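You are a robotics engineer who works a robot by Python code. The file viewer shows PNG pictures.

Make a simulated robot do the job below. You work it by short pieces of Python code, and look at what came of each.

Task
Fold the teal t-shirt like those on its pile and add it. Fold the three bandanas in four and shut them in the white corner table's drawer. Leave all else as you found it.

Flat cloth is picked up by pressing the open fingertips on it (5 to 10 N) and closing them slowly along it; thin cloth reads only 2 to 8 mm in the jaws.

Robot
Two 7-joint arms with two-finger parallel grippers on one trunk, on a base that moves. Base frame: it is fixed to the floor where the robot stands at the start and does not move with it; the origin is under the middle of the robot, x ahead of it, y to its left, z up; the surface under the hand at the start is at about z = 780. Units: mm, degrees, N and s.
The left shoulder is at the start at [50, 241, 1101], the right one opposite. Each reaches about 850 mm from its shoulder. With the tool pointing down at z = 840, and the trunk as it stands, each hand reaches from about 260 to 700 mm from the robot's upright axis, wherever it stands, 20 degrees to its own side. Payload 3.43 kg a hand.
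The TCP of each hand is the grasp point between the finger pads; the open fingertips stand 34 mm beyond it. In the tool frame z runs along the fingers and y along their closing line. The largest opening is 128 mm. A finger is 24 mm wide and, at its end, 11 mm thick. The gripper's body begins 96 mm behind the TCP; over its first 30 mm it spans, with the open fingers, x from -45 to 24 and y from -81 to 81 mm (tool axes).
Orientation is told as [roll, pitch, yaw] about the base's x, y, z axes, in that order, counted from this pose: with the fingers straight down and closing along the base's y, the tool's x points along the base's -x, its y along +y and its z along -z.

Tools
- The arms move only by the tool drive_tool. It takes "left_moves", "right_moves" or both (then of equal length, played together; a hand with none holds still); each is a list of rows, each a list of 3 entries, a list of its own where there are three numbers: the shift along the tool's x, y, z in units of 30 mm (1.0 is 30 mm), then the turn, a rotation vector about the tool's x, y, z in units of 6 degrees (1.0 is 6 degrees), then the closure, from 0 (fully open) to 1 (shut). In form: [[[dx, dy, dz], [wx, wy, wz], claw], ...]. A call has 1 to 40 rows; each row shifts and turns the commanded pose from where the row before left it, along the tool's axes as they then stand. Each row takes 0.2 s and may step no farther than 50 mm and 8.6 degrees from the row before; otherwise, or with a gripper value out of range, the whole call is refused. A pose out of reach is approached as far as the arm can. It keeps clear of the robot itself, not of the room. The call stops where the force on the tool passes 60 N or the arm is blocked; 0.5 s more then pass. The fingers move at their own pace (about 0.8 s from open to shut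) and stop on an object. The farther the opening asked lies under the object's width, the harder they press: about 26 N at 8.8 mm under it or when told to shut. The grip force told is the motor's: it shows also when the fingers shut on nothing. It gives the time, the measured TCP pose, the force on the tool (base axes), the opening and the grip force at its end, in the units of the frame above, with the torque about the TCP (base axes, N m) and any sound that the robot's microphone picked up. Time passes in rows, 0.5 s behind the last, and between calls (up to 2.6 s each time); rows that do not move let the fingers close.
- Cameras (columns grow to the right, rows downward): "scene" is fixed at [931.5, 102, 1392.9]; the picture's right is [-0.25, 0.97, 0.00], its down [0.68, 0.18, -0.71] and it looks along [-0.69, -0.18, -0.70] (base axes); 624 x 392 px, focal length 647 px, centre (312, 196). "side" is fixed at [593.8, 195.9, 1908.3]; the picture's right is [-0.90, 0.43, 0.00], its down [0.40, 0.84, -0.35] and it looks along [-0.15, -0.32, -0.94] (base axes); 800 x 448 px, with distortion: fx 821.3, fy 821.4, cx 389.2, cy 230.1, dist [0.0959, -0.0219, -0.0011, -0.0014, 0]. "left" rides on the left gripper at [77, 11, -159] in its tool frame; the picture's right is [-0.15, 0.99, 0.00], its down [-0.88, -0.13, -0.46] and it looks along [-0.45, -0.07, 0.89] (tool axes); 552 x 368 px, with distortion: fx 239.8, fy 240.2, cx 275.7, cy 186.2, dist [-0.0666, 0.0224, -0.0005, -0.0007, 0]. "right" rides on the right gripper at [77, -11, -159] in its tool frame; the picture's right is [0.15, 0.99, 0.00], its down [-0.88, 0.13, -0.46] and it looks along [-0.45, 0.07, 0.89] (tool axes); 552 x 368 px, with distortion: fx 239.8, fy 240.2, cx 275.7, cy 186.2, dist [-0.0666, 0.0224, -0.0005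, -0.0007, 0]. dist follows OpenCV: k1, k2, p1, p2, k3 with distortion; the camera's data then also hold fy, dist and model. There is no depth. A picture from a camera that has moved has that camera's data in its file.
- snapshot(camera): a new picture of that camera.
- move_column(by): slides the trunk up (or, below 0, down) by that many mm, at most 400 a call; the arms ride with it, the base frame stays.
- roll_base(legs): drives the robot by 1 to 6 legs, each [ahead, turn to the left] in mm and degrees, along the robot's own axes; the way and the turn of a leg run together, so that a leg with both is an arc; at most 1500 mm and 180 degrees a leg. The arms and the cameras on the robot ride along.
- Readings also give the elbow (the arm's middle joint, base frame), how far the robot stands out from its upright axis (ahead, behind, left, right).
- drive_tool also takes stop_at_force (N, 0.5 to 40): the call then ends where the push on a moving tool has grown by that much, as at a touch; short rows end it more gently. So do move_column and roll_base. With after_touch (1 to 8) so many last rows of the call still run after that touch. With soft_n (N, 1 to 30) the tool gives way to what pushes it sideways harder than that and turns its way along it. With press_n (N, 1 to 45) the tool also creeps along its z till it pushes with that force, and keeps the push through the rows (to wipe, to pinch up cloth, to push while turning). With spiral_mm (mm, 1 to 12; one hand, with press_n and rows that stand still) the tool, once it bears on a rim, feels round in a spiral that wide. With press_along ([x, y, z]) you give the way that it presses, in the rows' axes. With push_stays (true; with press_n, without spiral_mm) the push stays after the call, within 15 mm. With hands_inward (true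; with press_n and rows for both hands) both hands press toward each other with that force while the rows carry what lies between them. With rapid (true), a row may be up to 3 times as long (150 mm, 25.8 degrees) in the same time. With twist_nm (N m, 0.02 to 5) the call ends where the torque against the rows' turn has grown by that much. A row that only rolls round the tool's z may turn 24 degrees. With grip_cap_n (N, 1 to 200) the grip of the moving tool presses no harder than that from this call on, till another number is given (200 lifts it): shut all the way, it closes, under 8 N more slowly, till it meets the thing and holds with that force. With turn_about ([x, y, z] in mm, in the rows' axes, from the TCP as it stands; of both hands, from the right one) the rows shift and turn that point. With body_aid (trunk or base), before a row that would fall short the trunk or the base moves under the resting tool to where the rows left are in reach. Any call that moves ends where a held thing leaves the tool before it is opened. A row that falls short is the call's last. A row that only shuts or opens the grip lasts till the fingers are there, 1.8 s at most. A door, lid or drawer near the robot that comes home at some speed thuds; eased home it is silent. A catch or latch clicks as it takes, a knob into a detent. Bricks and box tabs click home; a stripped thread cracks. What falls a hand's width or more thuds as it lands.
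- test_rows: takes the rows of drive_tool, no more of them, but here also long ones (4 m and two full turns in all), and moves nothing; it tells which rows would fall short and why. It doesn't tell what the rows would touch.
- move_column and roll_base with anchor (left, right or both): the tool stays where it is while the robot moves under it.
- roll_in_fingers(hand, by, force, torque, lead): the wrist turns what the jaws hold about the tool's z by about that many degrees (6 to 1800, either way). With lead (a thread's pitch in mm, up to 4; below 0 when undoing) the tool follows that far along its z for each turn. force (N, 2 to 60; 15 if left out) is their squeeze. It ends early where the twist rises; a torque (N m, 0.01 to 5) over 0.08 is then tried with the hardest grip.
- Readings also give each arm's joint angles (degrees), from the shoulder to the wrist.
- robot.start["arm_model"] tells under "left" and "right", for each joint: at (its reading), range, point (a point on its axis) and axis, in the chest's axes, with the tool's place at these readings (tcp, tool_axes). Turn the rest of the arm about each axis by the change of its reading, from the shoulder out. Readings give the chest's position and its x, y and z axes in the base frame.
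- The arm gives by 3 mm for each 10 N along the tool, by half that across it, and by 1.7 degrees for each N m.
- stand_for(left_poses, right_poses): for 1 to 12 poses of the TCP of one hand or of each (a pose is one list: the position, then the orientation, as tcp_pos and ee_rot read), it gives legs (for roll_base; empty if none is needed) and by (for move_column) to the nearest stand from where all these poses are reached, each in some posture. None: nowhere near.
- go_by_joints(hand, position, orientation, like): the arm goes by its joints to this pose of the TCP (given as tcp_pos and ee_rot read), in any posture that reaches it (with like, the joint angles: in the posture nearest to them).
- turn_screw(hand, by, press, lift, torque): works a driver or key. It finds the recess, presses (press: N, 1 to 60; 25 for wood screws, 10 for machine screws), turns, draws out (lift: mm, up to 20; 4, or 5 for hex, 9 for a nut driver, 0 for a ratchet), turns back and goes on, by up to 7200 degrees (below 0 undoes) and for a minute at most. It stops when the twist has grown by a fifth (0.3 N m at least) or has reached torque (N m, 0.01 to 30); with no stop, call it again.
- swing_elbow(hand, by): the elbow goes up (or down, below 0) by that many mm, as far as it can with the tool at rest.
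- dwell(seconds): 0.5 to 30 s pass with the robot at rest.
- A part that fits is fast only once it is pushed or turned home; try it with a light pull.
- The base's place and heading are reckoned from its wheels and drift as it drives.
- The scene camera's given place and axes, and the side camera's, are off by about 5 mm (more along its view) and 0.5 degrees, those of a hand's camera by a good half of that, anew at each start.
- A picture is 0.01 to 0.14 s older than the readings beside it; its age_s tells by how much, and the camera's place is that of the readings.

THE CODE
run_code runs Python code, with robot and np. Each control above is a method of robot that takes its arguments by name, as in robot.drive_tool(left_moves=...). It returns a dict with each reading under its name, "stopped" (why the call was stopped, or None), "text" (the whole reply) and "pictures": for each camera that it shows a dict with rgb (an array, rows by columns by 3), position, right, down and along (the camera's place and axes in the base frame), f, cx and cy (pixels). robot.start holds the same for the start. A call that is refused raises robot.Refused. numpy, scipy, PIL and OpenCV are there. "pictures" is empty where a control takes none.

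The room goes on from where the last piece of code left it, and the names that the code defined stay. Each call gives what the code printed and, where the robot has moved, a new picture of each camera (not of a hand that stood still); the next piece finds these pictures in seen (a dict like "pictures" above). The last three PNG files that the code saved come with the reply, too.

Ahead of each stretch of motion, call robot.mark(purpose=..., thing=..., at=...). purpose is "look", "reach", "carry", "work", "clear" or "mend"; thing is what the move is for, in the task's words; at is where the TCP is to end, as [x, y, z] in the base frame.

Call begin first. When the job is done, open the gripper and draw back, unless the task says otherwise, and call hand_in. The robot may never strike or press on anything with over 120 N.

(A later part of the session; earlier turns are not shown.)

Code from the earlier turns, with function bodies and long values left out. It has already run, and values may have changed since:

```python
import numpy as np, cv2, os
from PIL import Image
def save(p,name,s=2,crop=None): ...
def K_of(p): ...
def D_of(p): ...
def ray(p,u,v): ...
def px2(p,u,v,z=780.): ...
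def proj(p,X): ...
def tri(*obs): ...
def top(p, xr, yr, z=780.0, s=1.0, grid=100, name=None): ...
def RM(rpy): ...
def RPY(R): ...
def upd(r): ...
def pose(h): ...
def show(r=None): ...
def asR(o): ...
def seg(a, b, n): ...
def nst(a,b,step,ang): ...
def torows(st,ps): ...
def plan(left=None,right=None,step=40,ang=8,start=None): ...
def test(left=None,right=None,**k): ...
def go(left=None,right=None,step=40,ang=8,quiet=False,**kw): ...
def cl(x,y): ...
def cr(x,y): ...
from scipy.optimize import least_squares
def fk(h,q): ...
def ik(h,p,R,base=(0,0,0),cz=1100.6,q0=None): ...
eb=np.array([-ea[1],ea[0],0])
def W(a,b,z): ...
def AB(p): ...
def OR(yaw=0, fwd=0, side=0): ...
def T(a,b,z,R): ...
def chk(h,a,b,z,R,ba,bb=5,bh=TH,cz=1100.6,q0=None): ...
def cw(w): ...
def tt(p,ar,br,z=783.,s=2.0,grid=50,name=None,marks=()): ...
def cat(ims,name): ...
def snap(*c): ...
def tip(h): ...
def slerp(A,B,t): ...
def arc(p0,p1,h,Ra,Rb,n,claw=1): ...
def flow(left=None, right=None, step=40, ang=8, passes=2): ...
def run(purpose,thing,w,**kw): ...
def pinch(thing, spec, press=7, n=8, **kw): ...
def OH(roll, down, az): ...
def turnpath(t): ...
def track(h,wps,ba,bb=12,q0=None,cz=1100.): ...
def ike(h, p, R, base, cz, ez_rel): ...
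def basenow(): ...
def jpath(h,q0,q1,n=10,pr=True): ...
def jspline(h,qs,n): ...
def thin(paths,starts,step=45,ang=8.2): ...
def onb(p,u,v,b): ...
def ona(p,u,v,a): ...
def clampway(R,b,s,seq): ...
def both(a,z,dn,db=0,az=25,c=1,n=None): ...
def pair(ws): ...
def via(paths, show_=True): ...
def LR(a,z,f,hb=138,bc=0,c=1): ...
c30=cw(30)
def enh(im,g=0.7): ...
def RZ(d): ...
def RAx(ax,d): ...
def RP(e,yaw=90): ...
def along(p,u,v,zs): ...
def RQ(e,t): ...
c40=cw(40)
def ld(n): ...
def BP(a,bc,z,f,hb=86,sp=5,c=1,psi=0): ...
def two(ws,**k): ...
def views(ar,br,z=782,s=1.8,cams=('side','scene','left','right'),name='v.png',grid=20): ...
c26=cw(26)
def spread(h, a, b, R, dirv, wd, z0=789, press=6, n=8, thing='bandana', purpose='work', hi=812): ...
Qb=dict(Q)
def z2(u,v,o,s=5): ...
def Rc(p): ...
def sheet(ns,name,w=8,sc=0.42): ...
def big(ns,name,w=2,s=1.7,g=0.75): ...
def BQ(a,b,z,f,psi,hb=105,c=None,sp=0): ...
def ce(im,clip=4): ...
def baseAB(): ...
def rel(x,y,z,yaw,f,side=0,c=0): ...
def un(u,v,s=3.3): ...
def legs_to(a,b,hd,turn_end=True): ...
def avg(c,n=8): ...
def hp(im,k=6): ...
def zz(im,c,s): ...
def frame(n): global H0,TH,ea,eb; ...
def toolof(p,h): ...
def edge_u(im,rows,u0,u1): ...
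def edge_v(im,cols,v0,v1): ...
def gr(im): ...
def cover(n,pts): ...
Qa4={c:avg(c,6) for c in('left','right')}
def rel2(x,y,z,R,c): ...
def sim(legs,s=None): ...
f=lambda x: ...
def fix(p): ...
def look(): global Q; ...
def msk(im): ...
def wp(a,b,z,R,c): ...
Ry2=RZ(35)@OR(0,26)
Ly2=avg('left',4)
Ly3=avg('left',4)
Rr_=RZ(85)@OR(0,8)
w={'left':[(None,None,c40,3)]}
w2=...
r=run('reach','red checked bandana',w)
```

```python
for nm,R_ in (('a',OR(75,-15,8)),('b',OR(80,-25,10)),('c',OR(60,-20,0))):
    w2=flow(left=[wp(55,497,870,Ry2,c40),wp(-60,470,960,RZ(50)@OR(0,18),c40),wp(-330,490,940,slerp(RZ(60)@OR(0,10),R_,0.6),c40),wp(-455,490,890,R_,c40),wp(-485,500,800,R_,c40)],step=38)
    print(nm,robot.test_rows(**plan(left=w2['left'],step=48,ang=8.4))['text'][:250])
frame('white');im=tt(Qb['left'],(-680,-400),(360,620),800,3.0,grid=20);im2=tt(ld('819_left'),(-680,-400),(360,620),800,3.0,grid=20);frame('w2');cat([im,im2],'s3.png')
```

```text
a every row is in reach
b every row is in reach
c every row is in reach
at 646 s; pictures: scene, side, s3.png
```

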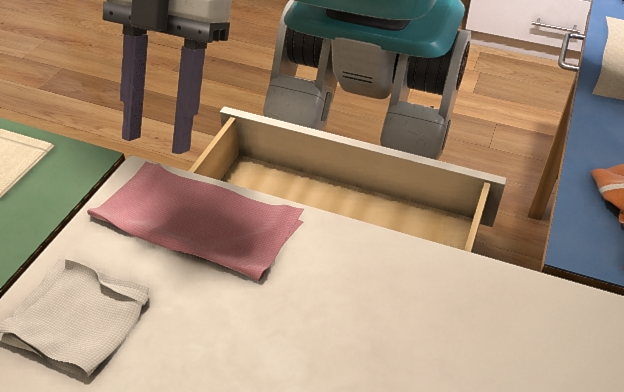

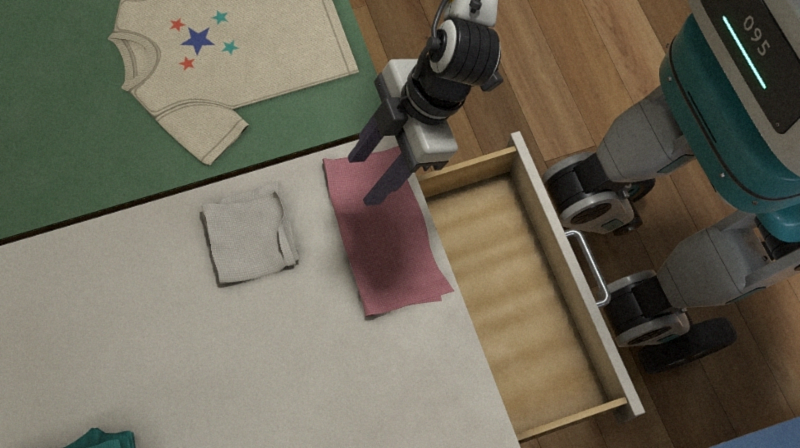

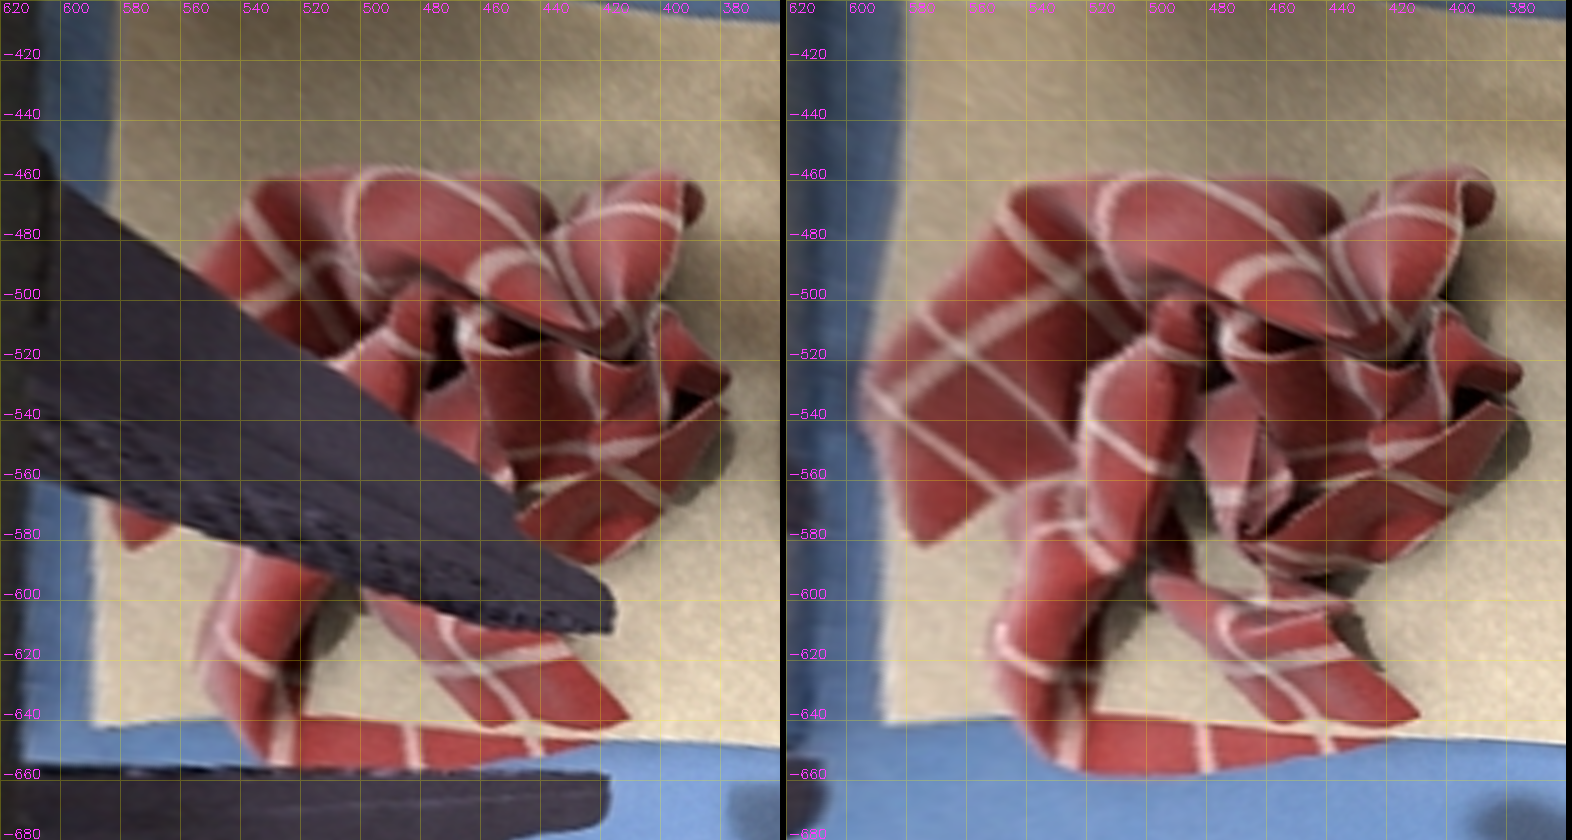

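```python
Rr_=OR(75,-15,8)
w={'left':[(None,None,c40,3)]}
w2=flow(left=[wp(55,497,870,Ry2,c40),wp(-60,470,960,RZ(50)@OR(0,18),c40),wp(-330,480,945,slerp(RZ(60)@OR(0,10),Rr_,0.6),c40),wp(-462,470,885,Rr_,c40)],step=38)
w['left']+=w2['left']
r=run('reach','red checked bandana',w)
if r:
    Lr=avg('left',8);Image.fromarray(zz(Lr['rgb'],(110,30,470,260),4.5)).save('s1.png')
    Image.fromarray(tt(Lr,(-680,-400),(360,620),800,3.0,grid=20)).save('s2.png')
```

```text
t 651.6 stopped: None base [-127.6, -84.3, -8.7] chest [-130.5, -85.6, 1101.4]
  left [11.0, 473.9, 919.2] [16.5, -3.6, 65.9] F [-0.7, 0.1, -0.2] w 39.4 gf 0.1 q [74.4, 140.8, -77.3, 126.1, 90.2, -97.8, 60.8] el [-230.0, 387.0, 1167.0]
  right [427.7, -241.5, 939.8] [0.2, -26.9, -8.8] F [-0.6, -0.1, -0.5] w 54.1 gf 0.1 q [118.5, 17.6, -119.3, 91.6, 90.9, -61.2, 73.6] el [138.0, -447.0, 1236.0]
  > left joints allow a turn about the tool's z of: [230.0, -110.0]
  > stops so far: 1
tips [-462.2  472.6  886.7] [  88.8 -170.3  909.5]
left noise 6.424215124285388
at 652 s; pictures: scene, left, side, s1.png, s2.png
```

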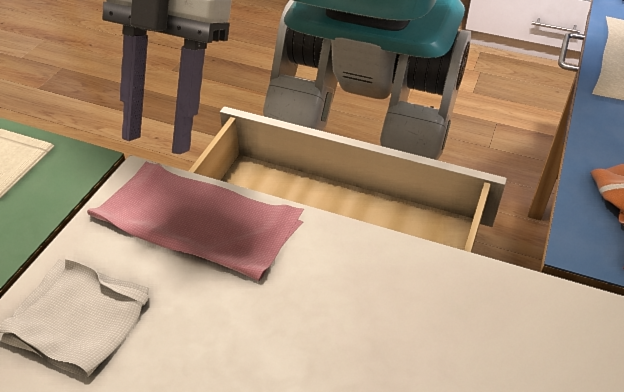

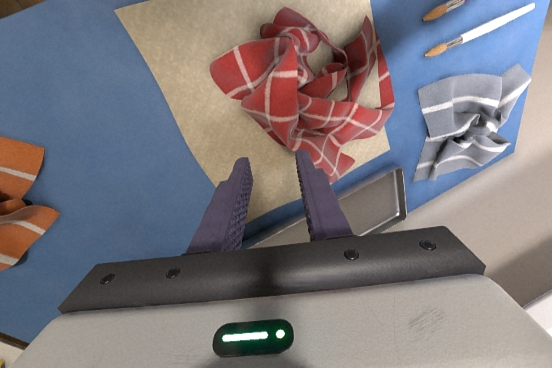

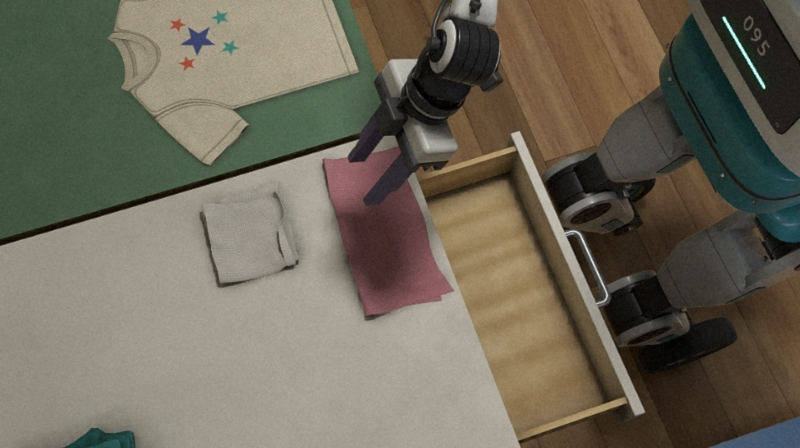

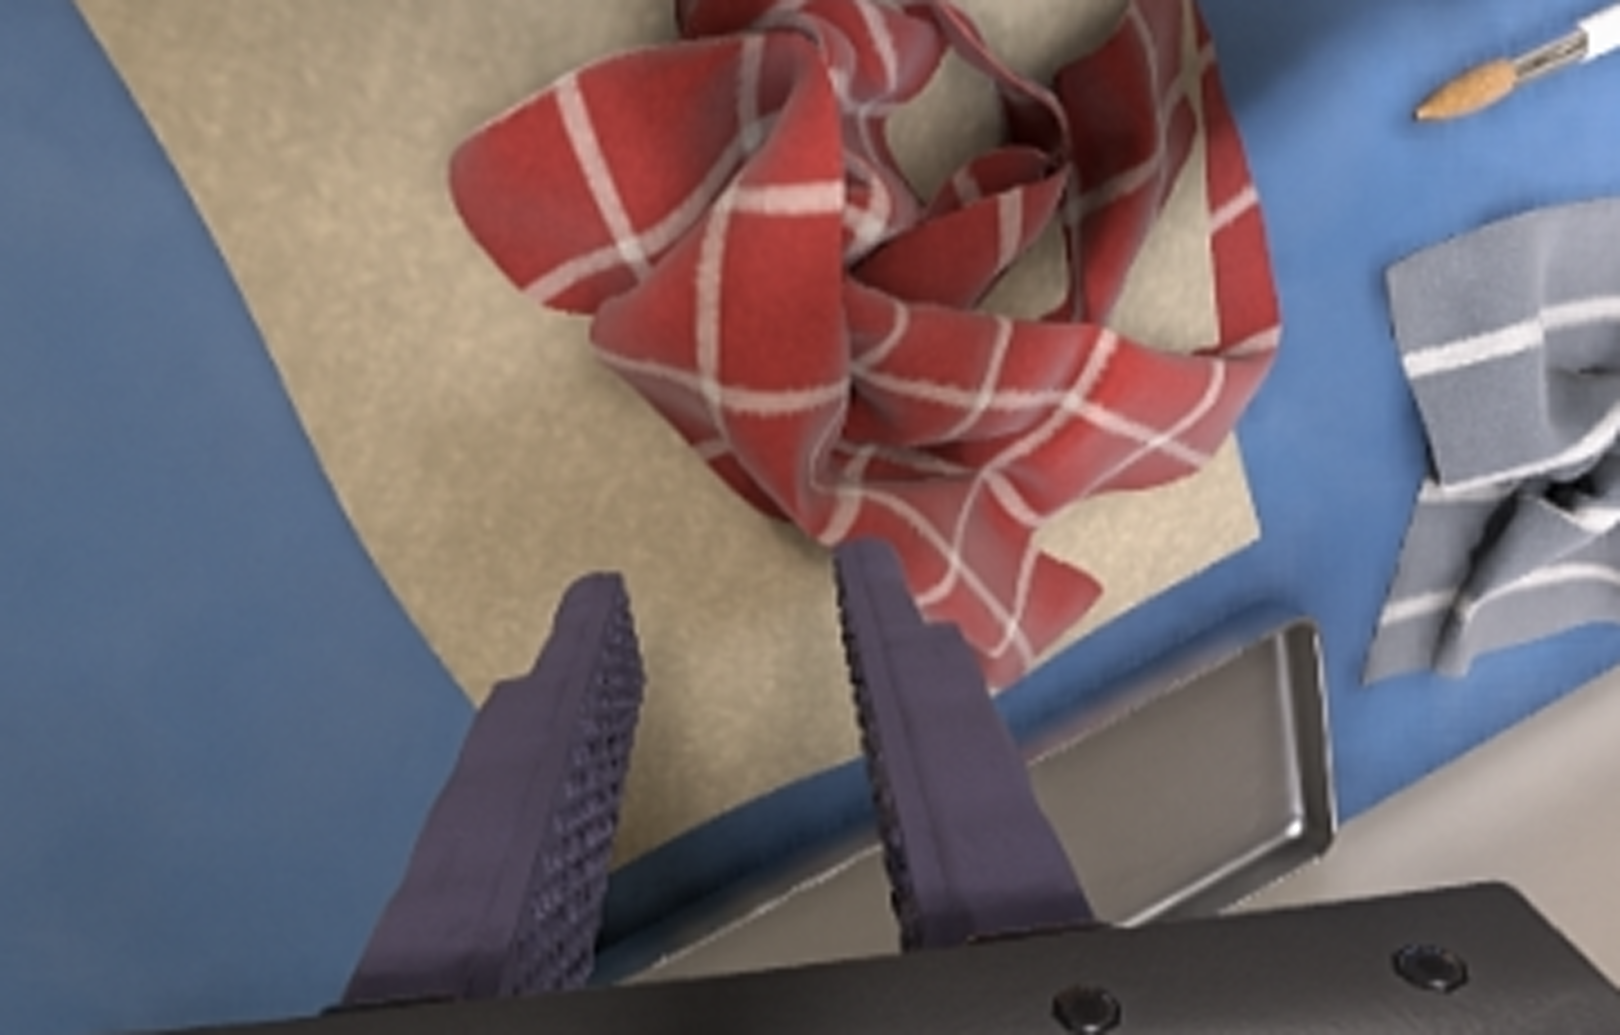

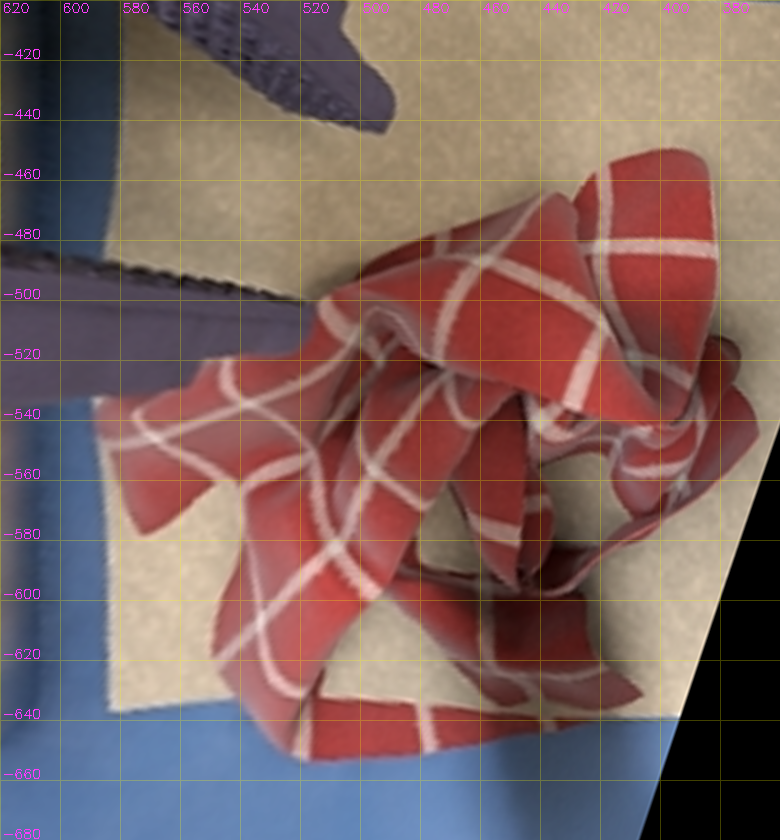

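```python
r=run('reach','red checked bandana',{'left':[wp(-488,455,803,Rr_,c40)]},step=12,stop_at_force=5)
Lr2=avg('left',4);Image.fromarray(zz(Lr2['rgb'],(110,30,470,260),4)).save('s3.png')
```

```text
t 655.6 stopped: None base [-127.6, -84.3, -8.7] chest [-130.6, -85.6, 1101.2]
  left [-17.2, 461.1, 834.9] [16.7, -3.8, 66.3] F [-0.8, 1.3, 0.5] w 39.4 gf 0.1 q [76.3, 143.3, -96.5, 130.9, 77.6, -85.0, 64.8] el [-244.0, 379.0, 1155.0]
  right [427.7, -241.4, 940.0] [0.2, -26.9, -8.8] F [-0.1, -0.3, -0.2] w 54.1 gf 0.0 q [118.5, 17.6, -119.3, 91.6, 90.9, -61.2, 73.6] el [138.0, -447.0, 1236.0]
  > left joints allow a turn about the tool's z of: [240.0, -110.0]
  > stops so far: 1
tips [-488.1  455.5  802.4] [  88.8 -170.2  909.7]
left noise 2.925233604909267
at 656 s; pictures: scene, left, side, s3.png
```

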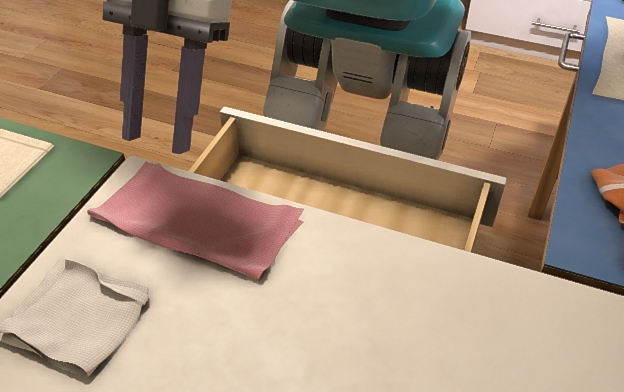

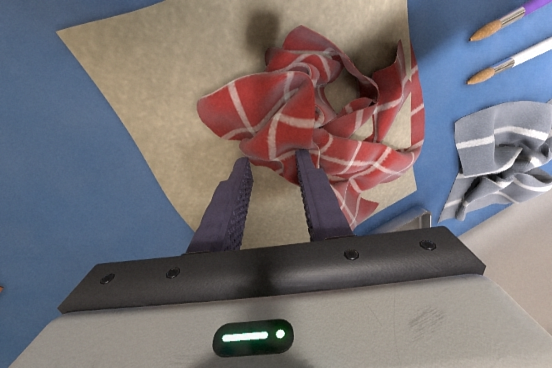

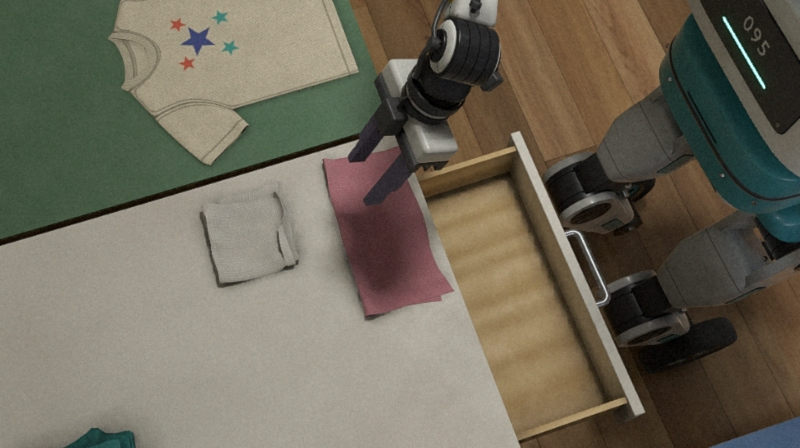

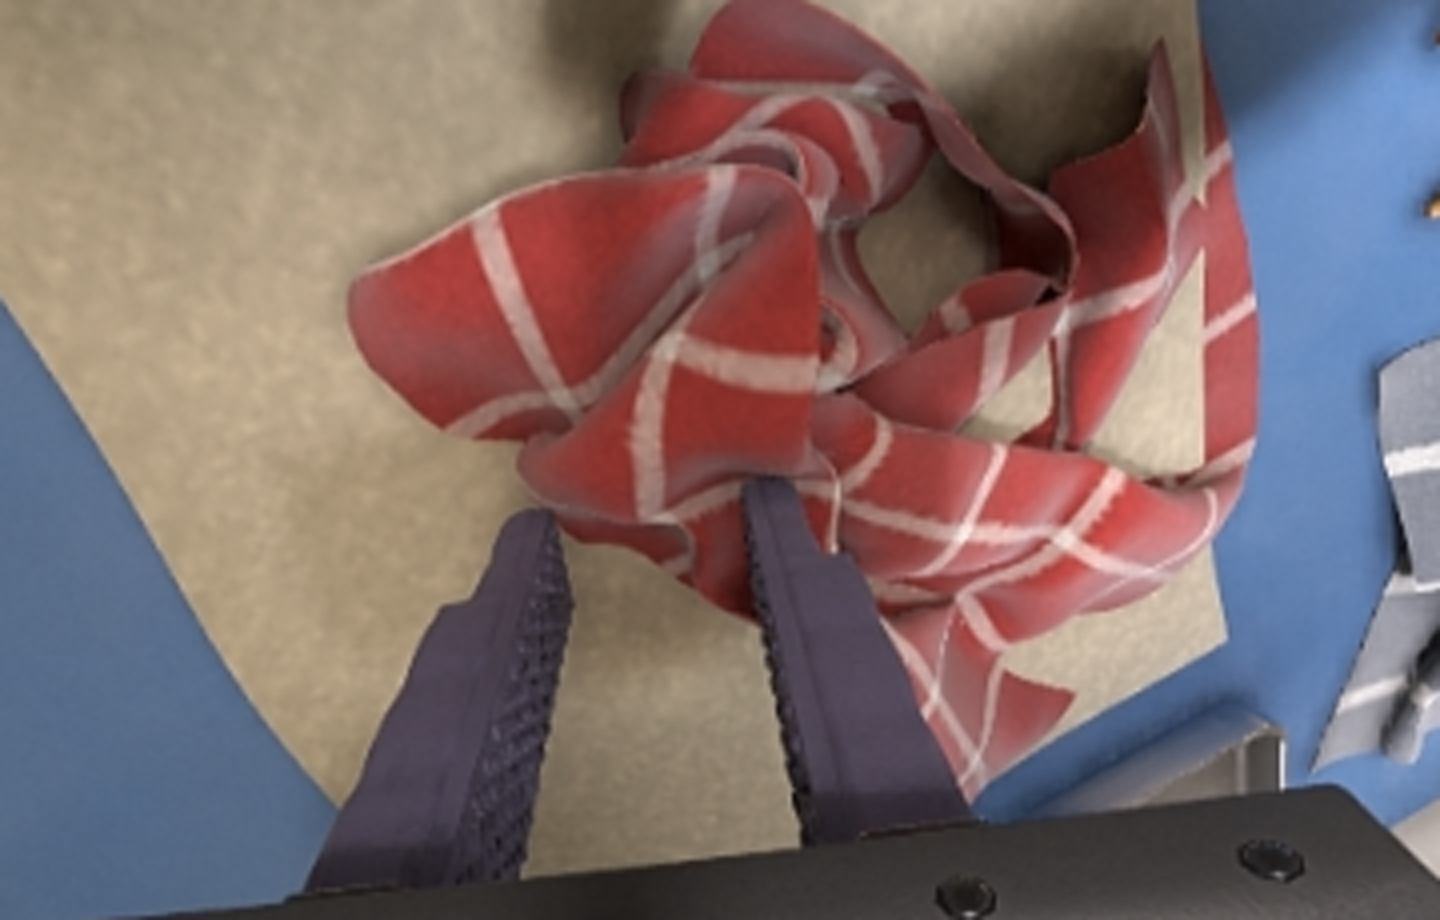

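```python
Ra_=OR(0,4);Rb_=OR(0,24)
wl=[wp(-465,465,890,Rr_,c40),wp(-320,470,945,slerp(RZ(60)@OR(0,10),Rr_,0.6),c30),wp(-110,300,930,RZ(25)@OR(0,14),c30),wp(-10,120,900,OR(0,16),c30)]
wr=[wp(0,-165,900,OR(0,18),0.8),wp(-170,-150,850,OR(0,6),1),wp(-225,-135,800,Ra_,1),wp(-222,-130,712,Ra_,1)]
w=flow(left=wl,right=wr,step=38)
pts_=np.array([AB(p+34*R[:,2]) for p,R,c in w['right']]);print(pts_[-9:].round())
r=run('reach','drawer',w)
```

```text
[[-209. -139.  814.]
 [-217. -137.  807.]
 [-222. -135.  797.]
 [-224. -134.  785.]
 [-224. -133.  771.]
 [-223. -132.  756.]
 [-223. -132.  741.]
 [-222. -131.  727.]
 [-222. -130.  712.]]
t 660.2 stopped: None base [-127.7, -84.3, -8.7] chest [-130.7, -85.5, 1100.4]
  left [382.6, 59.1, 934.6] [0.2, -16.1, -9.4] F [-0.2, 1.4, 0.4] w 31.7 gf 0.0 q [73.9, 46.3, -58.2, 111.5, 72.0, -104.2, 56.0] el [204.0, 323.0, 1048.0]
  right [139.2, -153.8, 745.7] [0.1, -4.1, -9.2] F [0.2, -1.0, 0.5] w 0.0 gf 19.4 q [105.5, 3.0, -127.6, 123.9, 78.0, -53.1, 121.8] el [182.0, -376.0, 1171.0]
  > left joints allow a turn about the tool's z of: [230.0, -120.0]
  > right joints allow a turn about the tool's z of: [60.0, -290.0]
  > stops so far: 1
tips [-10.2 118.9 901.9] [-223.  -130.5  711.8]
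at 660 s; pictures: scene, right, left, side
```

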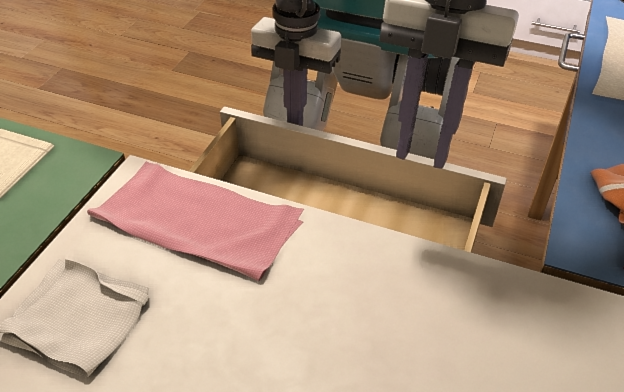

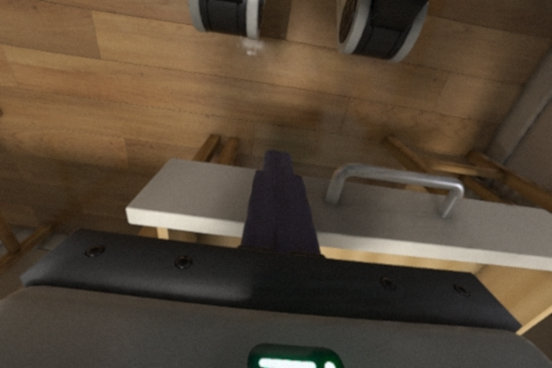

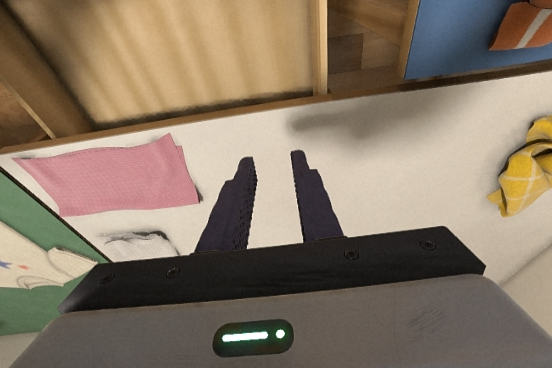

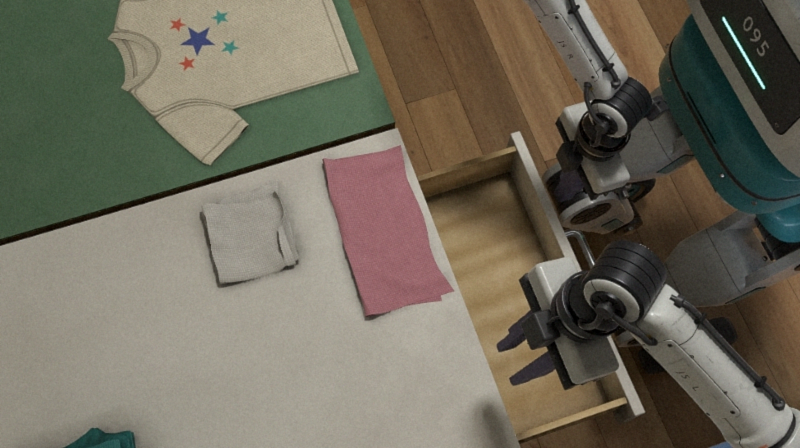

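```python
Rb_=OR(0,28)
w=flow(right=[wp(-200,-130,708,OR(0,8),1),wp(-120,-130,703,OR(0,20),1),wp(-35,-130,700,Rb_,1)],step=14,passes=1)
w['right']=[(w['right'][0][0],w['right'][0][1],1,2),(w['right'][1][0],w['right'][1][1],1,2)]+w['right'][2:]
r=run('work','drawer',w)
if r and not r['stopped']:
    r=run('work','drawer',{'right':[wp(-2,-130,700,Rb_,1)]},step=4,stop_at_force=12);print([l for l in r['text'].split('\n') if 'sound' in l.lower() or 'heard' in l.lower()])
```

```text
t 664.0 stopped: None base [-127.7, -84.3, -8.7] chest [-131.2, -85.5, 1101.5]
  left [381.9, 59.7, 934.7] [0.1, -16.2, -9.3] F [-0.7, 0.2, -0.6] w 31.7 gf 0.1 q [73.6, 46.5, -58.1, 111.8, 71.9, -103.9, 56.0] el [203.0, 324.0, 1048.0]
  right [306.9, -180.1, 729.8] [-0.2, -27.2, -9.3] F [-12.8, 1.3, 2.6] w 0.0 gf 19.4 q [96.6, 6.8, -128.4, 107.0, 54.4, -61.4, 117.5] el [186.0, -398.0, 1125.0]
  > right joints allow a turn about the tool's z of: [130.0, -300.0]
  > stops so far: 1
tips [-10.9 119.4 902.1] [ -40.2 -129.6  699.6]
t 666.3 stopped: None base [-127.7, -84.3, -8.7] chest [-131.3, -85.5, 1101.7]
  left [381.8, 59.7, 934.9] [0.1, -16.3, -9.3] F [0.0, -0.5, 0.3] w 31.7 gf 0.0 q [73.6, 46.5, -58.1, 111.8, 71.9, -103.9, 56.0] el [203.0, 324.0, 1048.0]
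  right [342.9, -186.3, 729.6] [0.0, -27.5, -9.0] F [-14.6, 2.3, 1.6] w 0.0 gf 19.8 q [94.0, 9.1, -125.6, 100.5, 55.3, -59.9, 109.1] el [184.0, -410.0, 1112.0]
  > right joints allow a turn about the tool's z of: [130.0, -300.0]
  > heard: thud
  > stops so far: 1
tips [-11.  119.4 902.3] [  -3.5 -129.7  699.4]
['heard: thud']
at 666 s; pictures: scene, right, side
```

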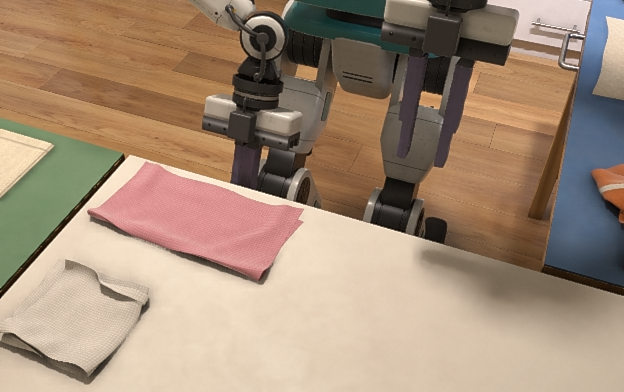

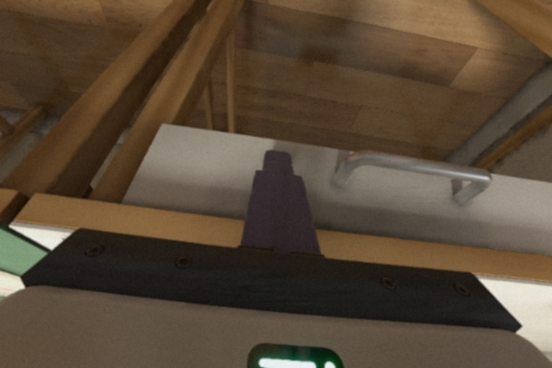

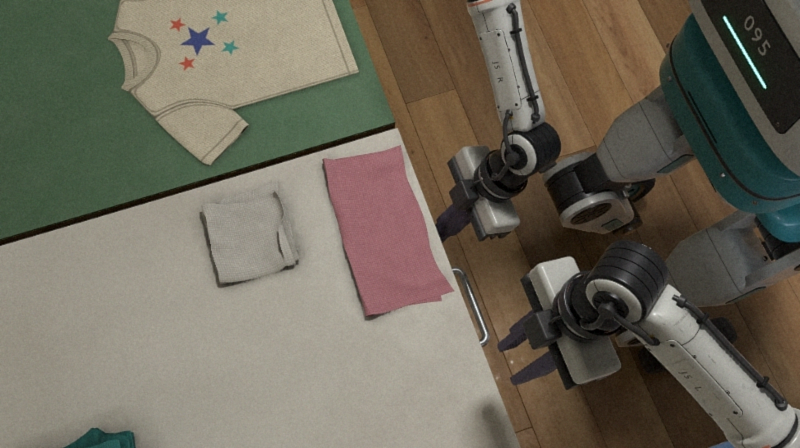

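```python
Rp=RZ(-2)@OR(0,27)
w=flow(left=[wp(-5,70,885,OR(0,20),c26),wp(5,10,860,OR(0,24),c26),wp(18,-41,822,Rp,c26)],right=[wp(-50,-140,740,Rb_,1),wp(-50,-190,820,Rp,c26),wp(14,-234,822,Rp,c26)],step=24,passes=1)
r=run('mend','pink cloth',w)
look();views((-30,160),(-300,20),z=783,s=1.45,name='s1.png',grid=20)
```

```text
t 669.0 stopped: None base [-127.6, -84.3, -8.7] chest [-130.6, -85.6, 1102.0]
  left [379.4, -101.3, 851.9] [-0.1, -27.1, -11.1] F [0.2, -0.6, -0.8] w 25.9 gf 0.1 q [67.6, 23.7, -72.1, 107.5, 46.2, -95.8, 71.3] el [239.0, 211.0, 997.0]
  right [347.0, -293.3, 853.0] [0.1, -28.2, -11.5] F [-1.4, -0.4, -0.9] w 26.2 gf 0.1 q [111.5, 31.1, -122.9, 115.0, 67.1, -61.8, 94.3] el [118.0, -514.0, 1192.0]
  > left joints allow a turn about the tool's z of: [260.0, -150.0]
  > right joints allow a turn about the tool's z of: [90.0, -270.0]
  > stops so far: 1
tips [ 18.6 -40.5 821.6] [  18.2 -235.2  823. ]
at 669 s; pictures: scene, right, left, side, s1.png
```

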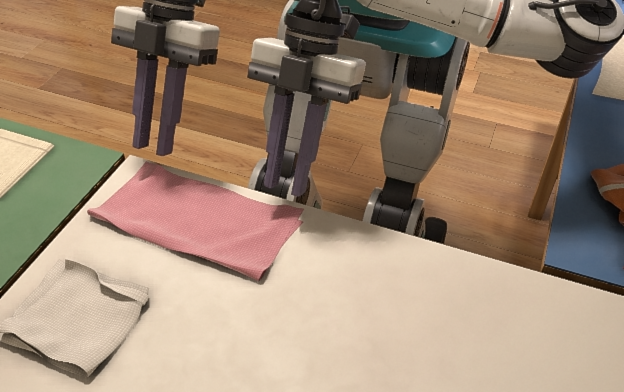

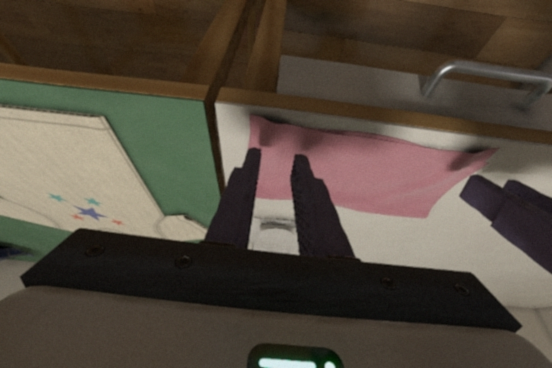

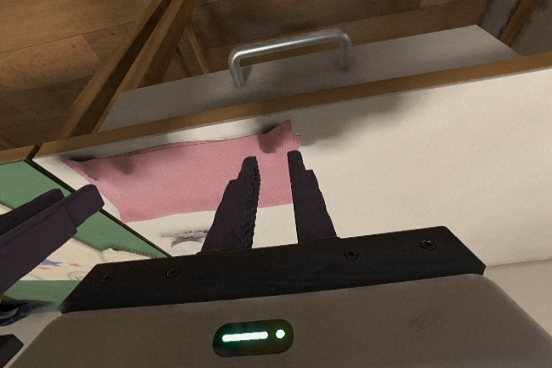

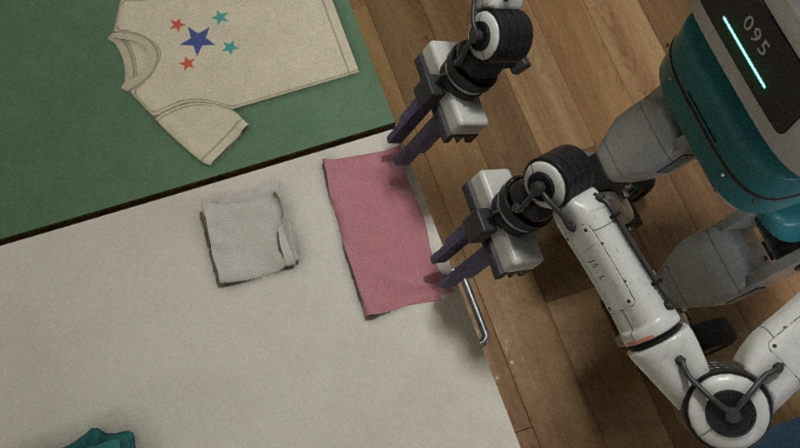

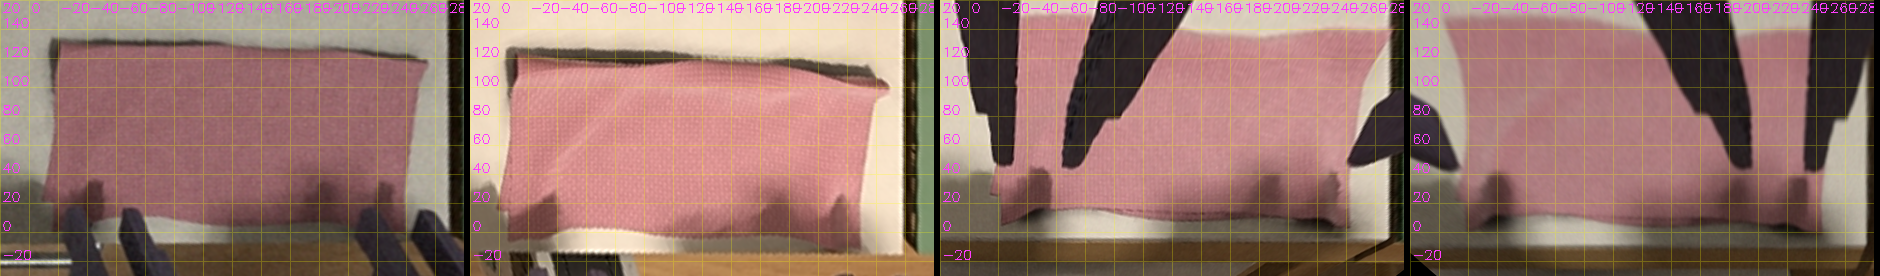

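```python
spec={'left':(35,-44,794,Rp,-12*eb),'right':(28,-240,794,Rp,12*eb)}
r=pinch('pink cloth',spec,press=7,n=9)
```

```text
t 673.4 stopped: None base [-127.6, -84.3, -8.7] chest [-131.8, -85.4, 1100.9]
  left [399.0, -119.3, 817.1] [-0.1, -27.4, -11.5] F [0.2, 2.1, 7.8] w 1.9 gf 26.4 q [66.2, 20.7, -75.3, 99.7, 43.2, -89.7, 69.4] el [239.0, 195.0, 986.0]
  right [365.1, -289.5, 817.1] [-0.2, -27.3, -11.5] F [-2.3, -3.7, 7.4] w 1.9 gf 25.6 q [106.6, 27.6, -124.3, 108.3, 65.3, -58.8, 93.7] el [135.0, -499.0, 1171.0]
  > left joints allow a turn about the tool's z of: [270.0, -150.0]
  > right joints allow a turn about the tool's z of: [160.0, -270.0]
  > stops so far: 1
tips [ 41.  -55.2 786.9] [  35.  -228.7  786.9]
at 673 s; pictures: scene, right, left, side
```

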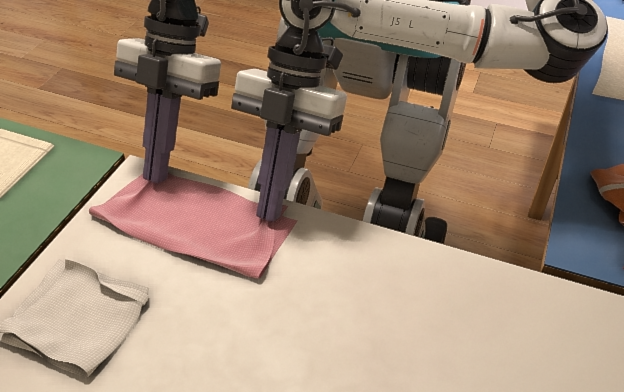

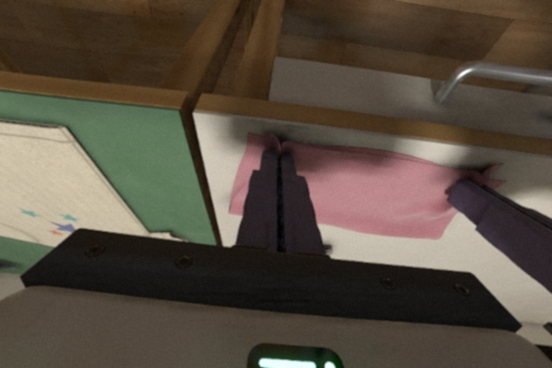

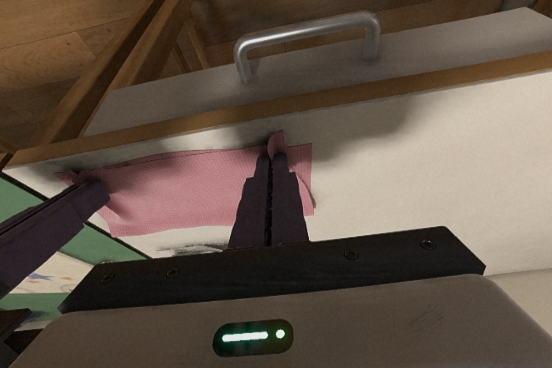

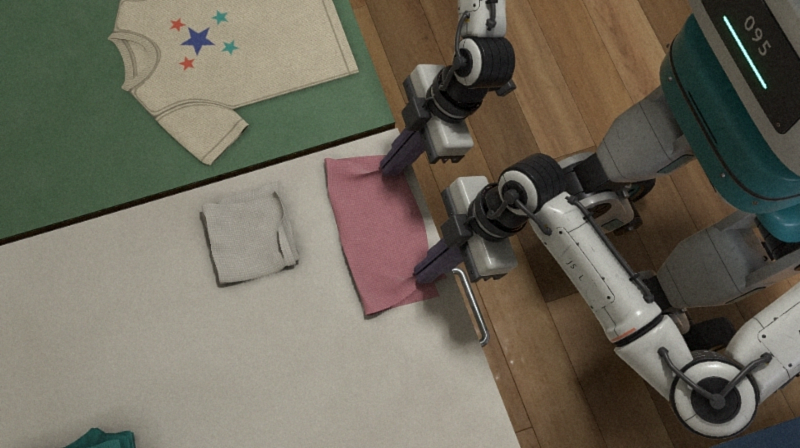

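```python
frame('white')
A4=Qa4['right'];P7=ld('760_right');P6=ld('617_left');P5=ld('599_right');P8=ld('598_left');P61=ld('618_right')
for nm,obs in (('hinge L',[(A4,*un(968,495)),(P7,107,172),(P8,(1147-938)/1.7,427/1.7)]),
               ('front L top',[(A4,*un(889,574)),(P5,354/1.7,266/1.7),(P8,(1081-938)/1.7,333/1.7)]),
               ('front L bottom',[(A4,*un(876,647)),(P5,374/1.7,211/1.7),(P8,(1121-938)/1.7,272/1.7)]),
               ('back L bottom',[(P7,211/1.7,256/1.7),(P8,(1208-938)/1.7,380/1.7)]),
               ('flap outer top',[(A4,*un(928,355)),(P6,167,202)]),
               ('flap outer low',[(A4,*un(921,415)),(P7,217/1.7,335/1.7)]),
               ('lid fold L',[(A4,*un(1001,345)),(P6,(1130-938)/1.7,380/1.7)])):
    X,e=tri(*obs);print(nm,AB(X).round(),np.round(e,1))
for nm,uv in (('lid top L',(1012,285)),('flap top',(928,355)),('flap low',(921,415))):
    o,d=ray(A4,*un(*uv));print(nm,[AB(o+d*s_).round().tolist() for s_ in (750,800,850,900)])
print('green legs',AB(px2(A4,*un(345,860),200)))
frame('w2')
big(['618_right','617_left','686_right','765_right'],'h3.png')
```

```text
hinge L [ 413. -905.  874.] [ 2.1 10.7 11.7]
front L top [ 237. -881.  862.] [4.1 7.  5.9]
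front L bottom [ 233. -881.  773.] [3.6 4.7 5.2]
back L bottom [ 396. -844.  826.] [10.2 10.2]
flap outer top [ 451. -812. 1025.] [3.2 3.2]
flap outer low [ 429. -821.  950.] [0.2 0.2]
lid fold L [ 449. -905. 1064.] [2.6 2.6]
lid top L [[264.0, -960.0, 1188.0], [311.0, -947.0, 1176.0], [357.0, -933.0, 1163.0], [403.0, -920.0, 1150.0]]
flap top [[220.0, -902.0, 1116.0], [263.0, -885.0, 1098.0], [307.0, -868.0, 1080.0], [350.0, -851.0, 1063.0]]
flap low [[200.0, -911.0, 1064.0], [242.0, -895.0, 1043.0], [285.0, -878.0, 1022.0], [327.0, -861.0, 1001.0]]
green legs [  44.9 -190.6  200. ]
at 673 s; pictures: h3.png
```

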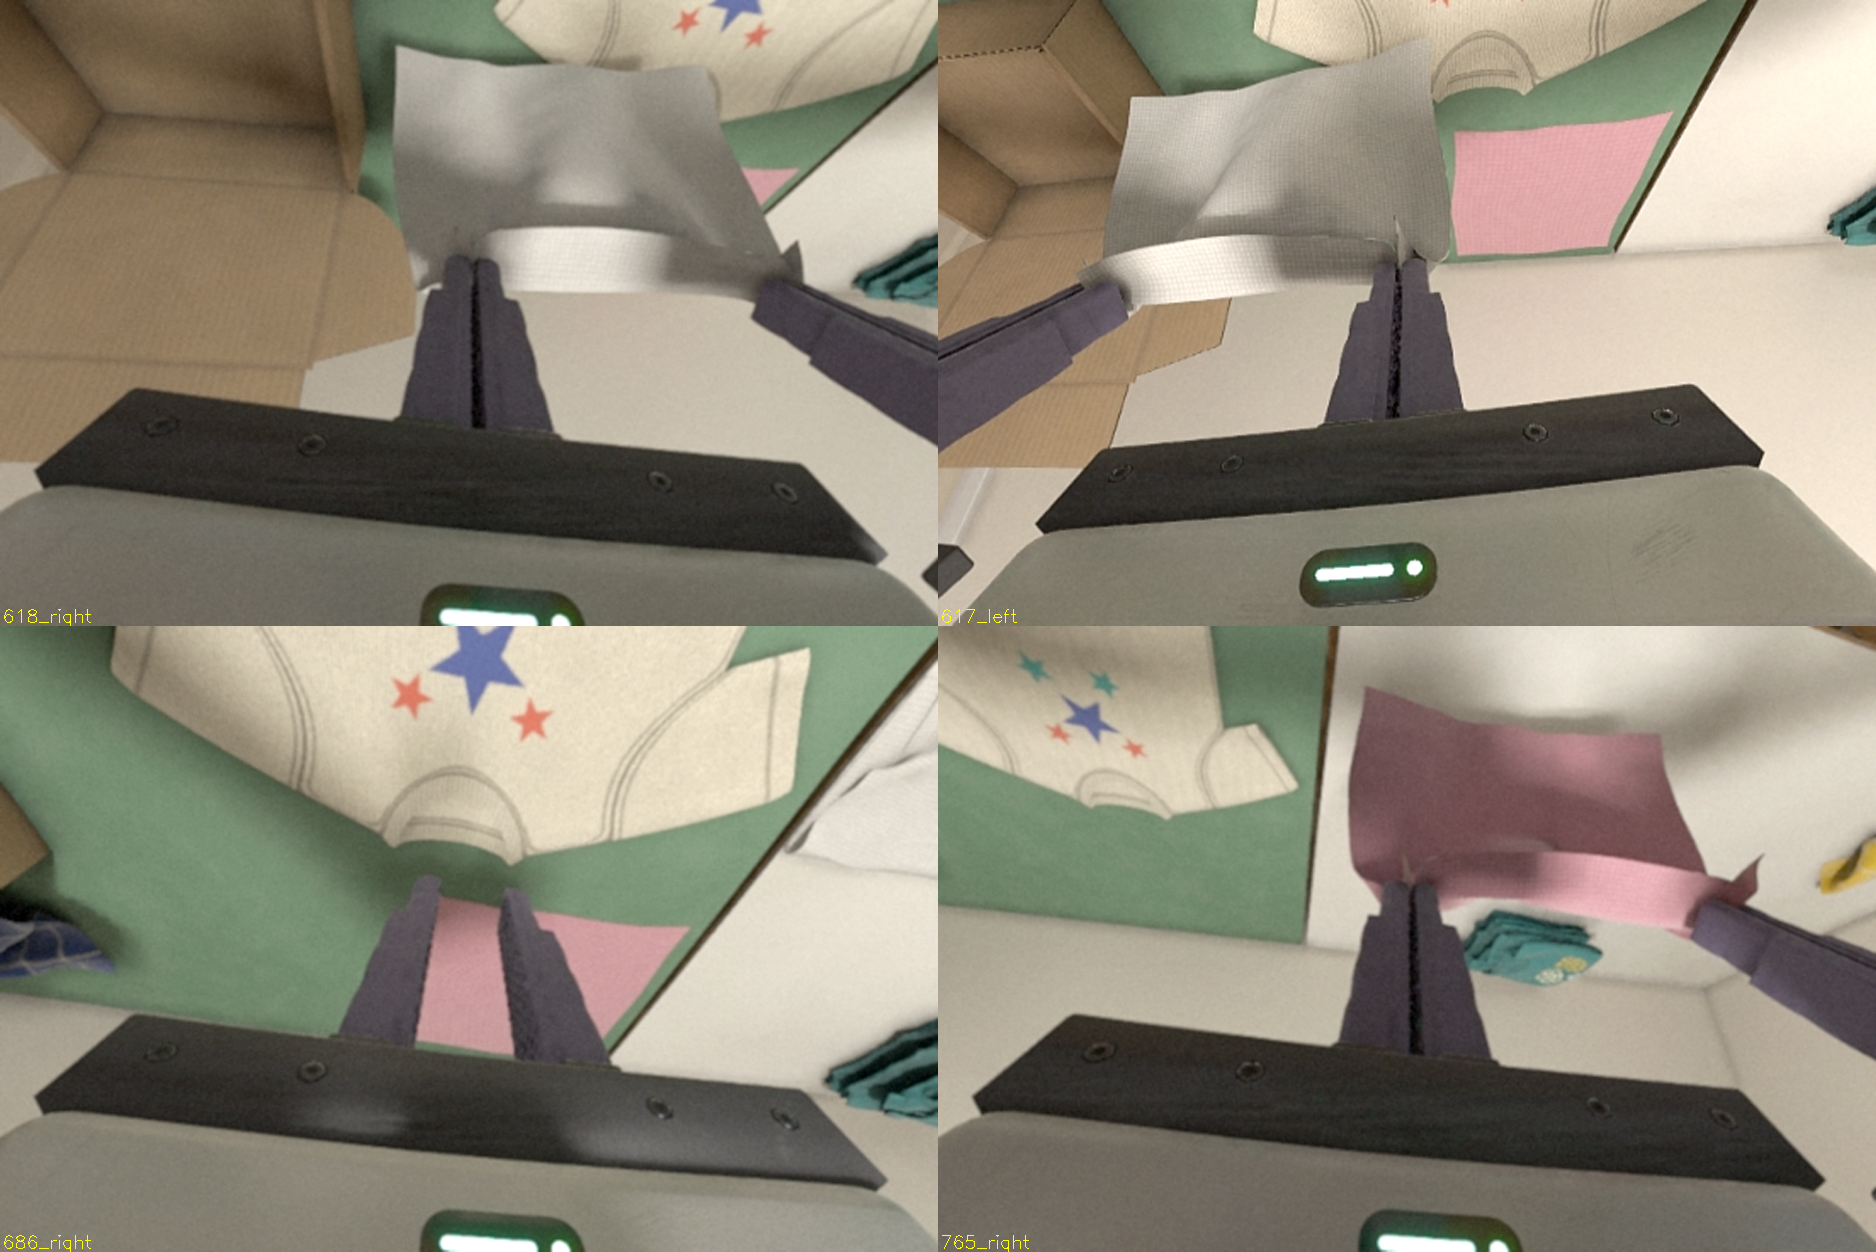

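```python
ws=[BP(60,-142,860,28,hb=87,psi=-2),BP(60,-140,990,30,hb=87,psi=-1),BP(-20,-125,1085,32,hb=87,psi=0)]
r=run('mend','pink cloth',two(ws,step=26))
f=lambda x:[[110,x[0]],[x[1],0],[230,x[2]]]
x=least_squares(lambda x:sim(f(x))-[-205,-600,7],[-70,300,80]).x;lg=[[float(v) for v in l] for l in f(x)];print(lg,sim(lg[:1]),sim(lg[:2]),sim(lg))
if r and not r['stopped']:
    robot.mark(purpose='mend',thing='pink cloth',at=[float(v) for v in W(260,-640,1110)])
    r=upd(robot.roll_base(legs=lg));show(r);print(baseAB(),tip('left'),tip('right'));look()
```

```text
t 676.6 stopped: None base [-127.6, -84.3, -8.7] chest [-130.4, -85.7, 1101.2]
  left [341.8, -92.6, 1109.7] [-5.5, -31.2, -6.2] F [0.6, -0.3, 0.2] w 1.9 gf 26.2 q [110.3, 26.3, -72.6, 106.7, 84.8, -100.4, 80.3] el [236.0, 225.0, 1206.0]
  right [312.0, -268.3, 1109.0] [5.9, -31.2, -12.5] F [-0.2, -0.9, -0.3] w 1.9 gf 25.5 q [137.8, 36.3, -104.3, 111.8, 101.7, -77.4, 76.3] el [36.0, -524.1, 1291.0]
  > left joints allow a turn about the tool's z of: [250.0, -90.0]
  > right joints allow a turn about the tool's z of: [110.0, -250.0]
  > stops so far: 1
tips [ -17.7  -39.8 1080.8] [ -18.7 -213.2 1080.1]
[[110.0, -80.80419511466579], [308.5303994755012, 0.0], [230.0, 87.20419511466578]] [-424.8 -171.7  -80.2] [-372.3 -475.7  -80.2] [-205. -600.    7.]
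t 685.9 stopped: None base [80.6, -617.8, -2.7] chest [81.6, -619.5, 1101.2]
  left [552.3, -578.2, 1109.6] [-5.7, -31.4, -0.6] F [0.1, -0.5, -0.8] w 1.9 gf 26.2 q [110.1, 26.5, -72.4, 107.0, 84.6, -100.3, 80.1] el [415.0, -272.0, 1205.0]
  right [540.0, -756.5, 1108.6] [6.1, -31.6, -6.3] F [0.4, 0.9, -0.8] w 1.9 gf 25.9 q [137.6, 36.9, -104.1, 112.4, 101.2, -77.1, 76.1] el [291.0, -1041.0, 1290.0]
  > stops so far: 1
  > cut short: leg 3
(np.float64(-207.022447940012), np.float64(-599.4885063480325), 6.6000000000000005) [ 268.8 -483.3 1080.7] [ 285.  -656.1 1079.8]
at 686 s; pictures: scene, right, left, side
```

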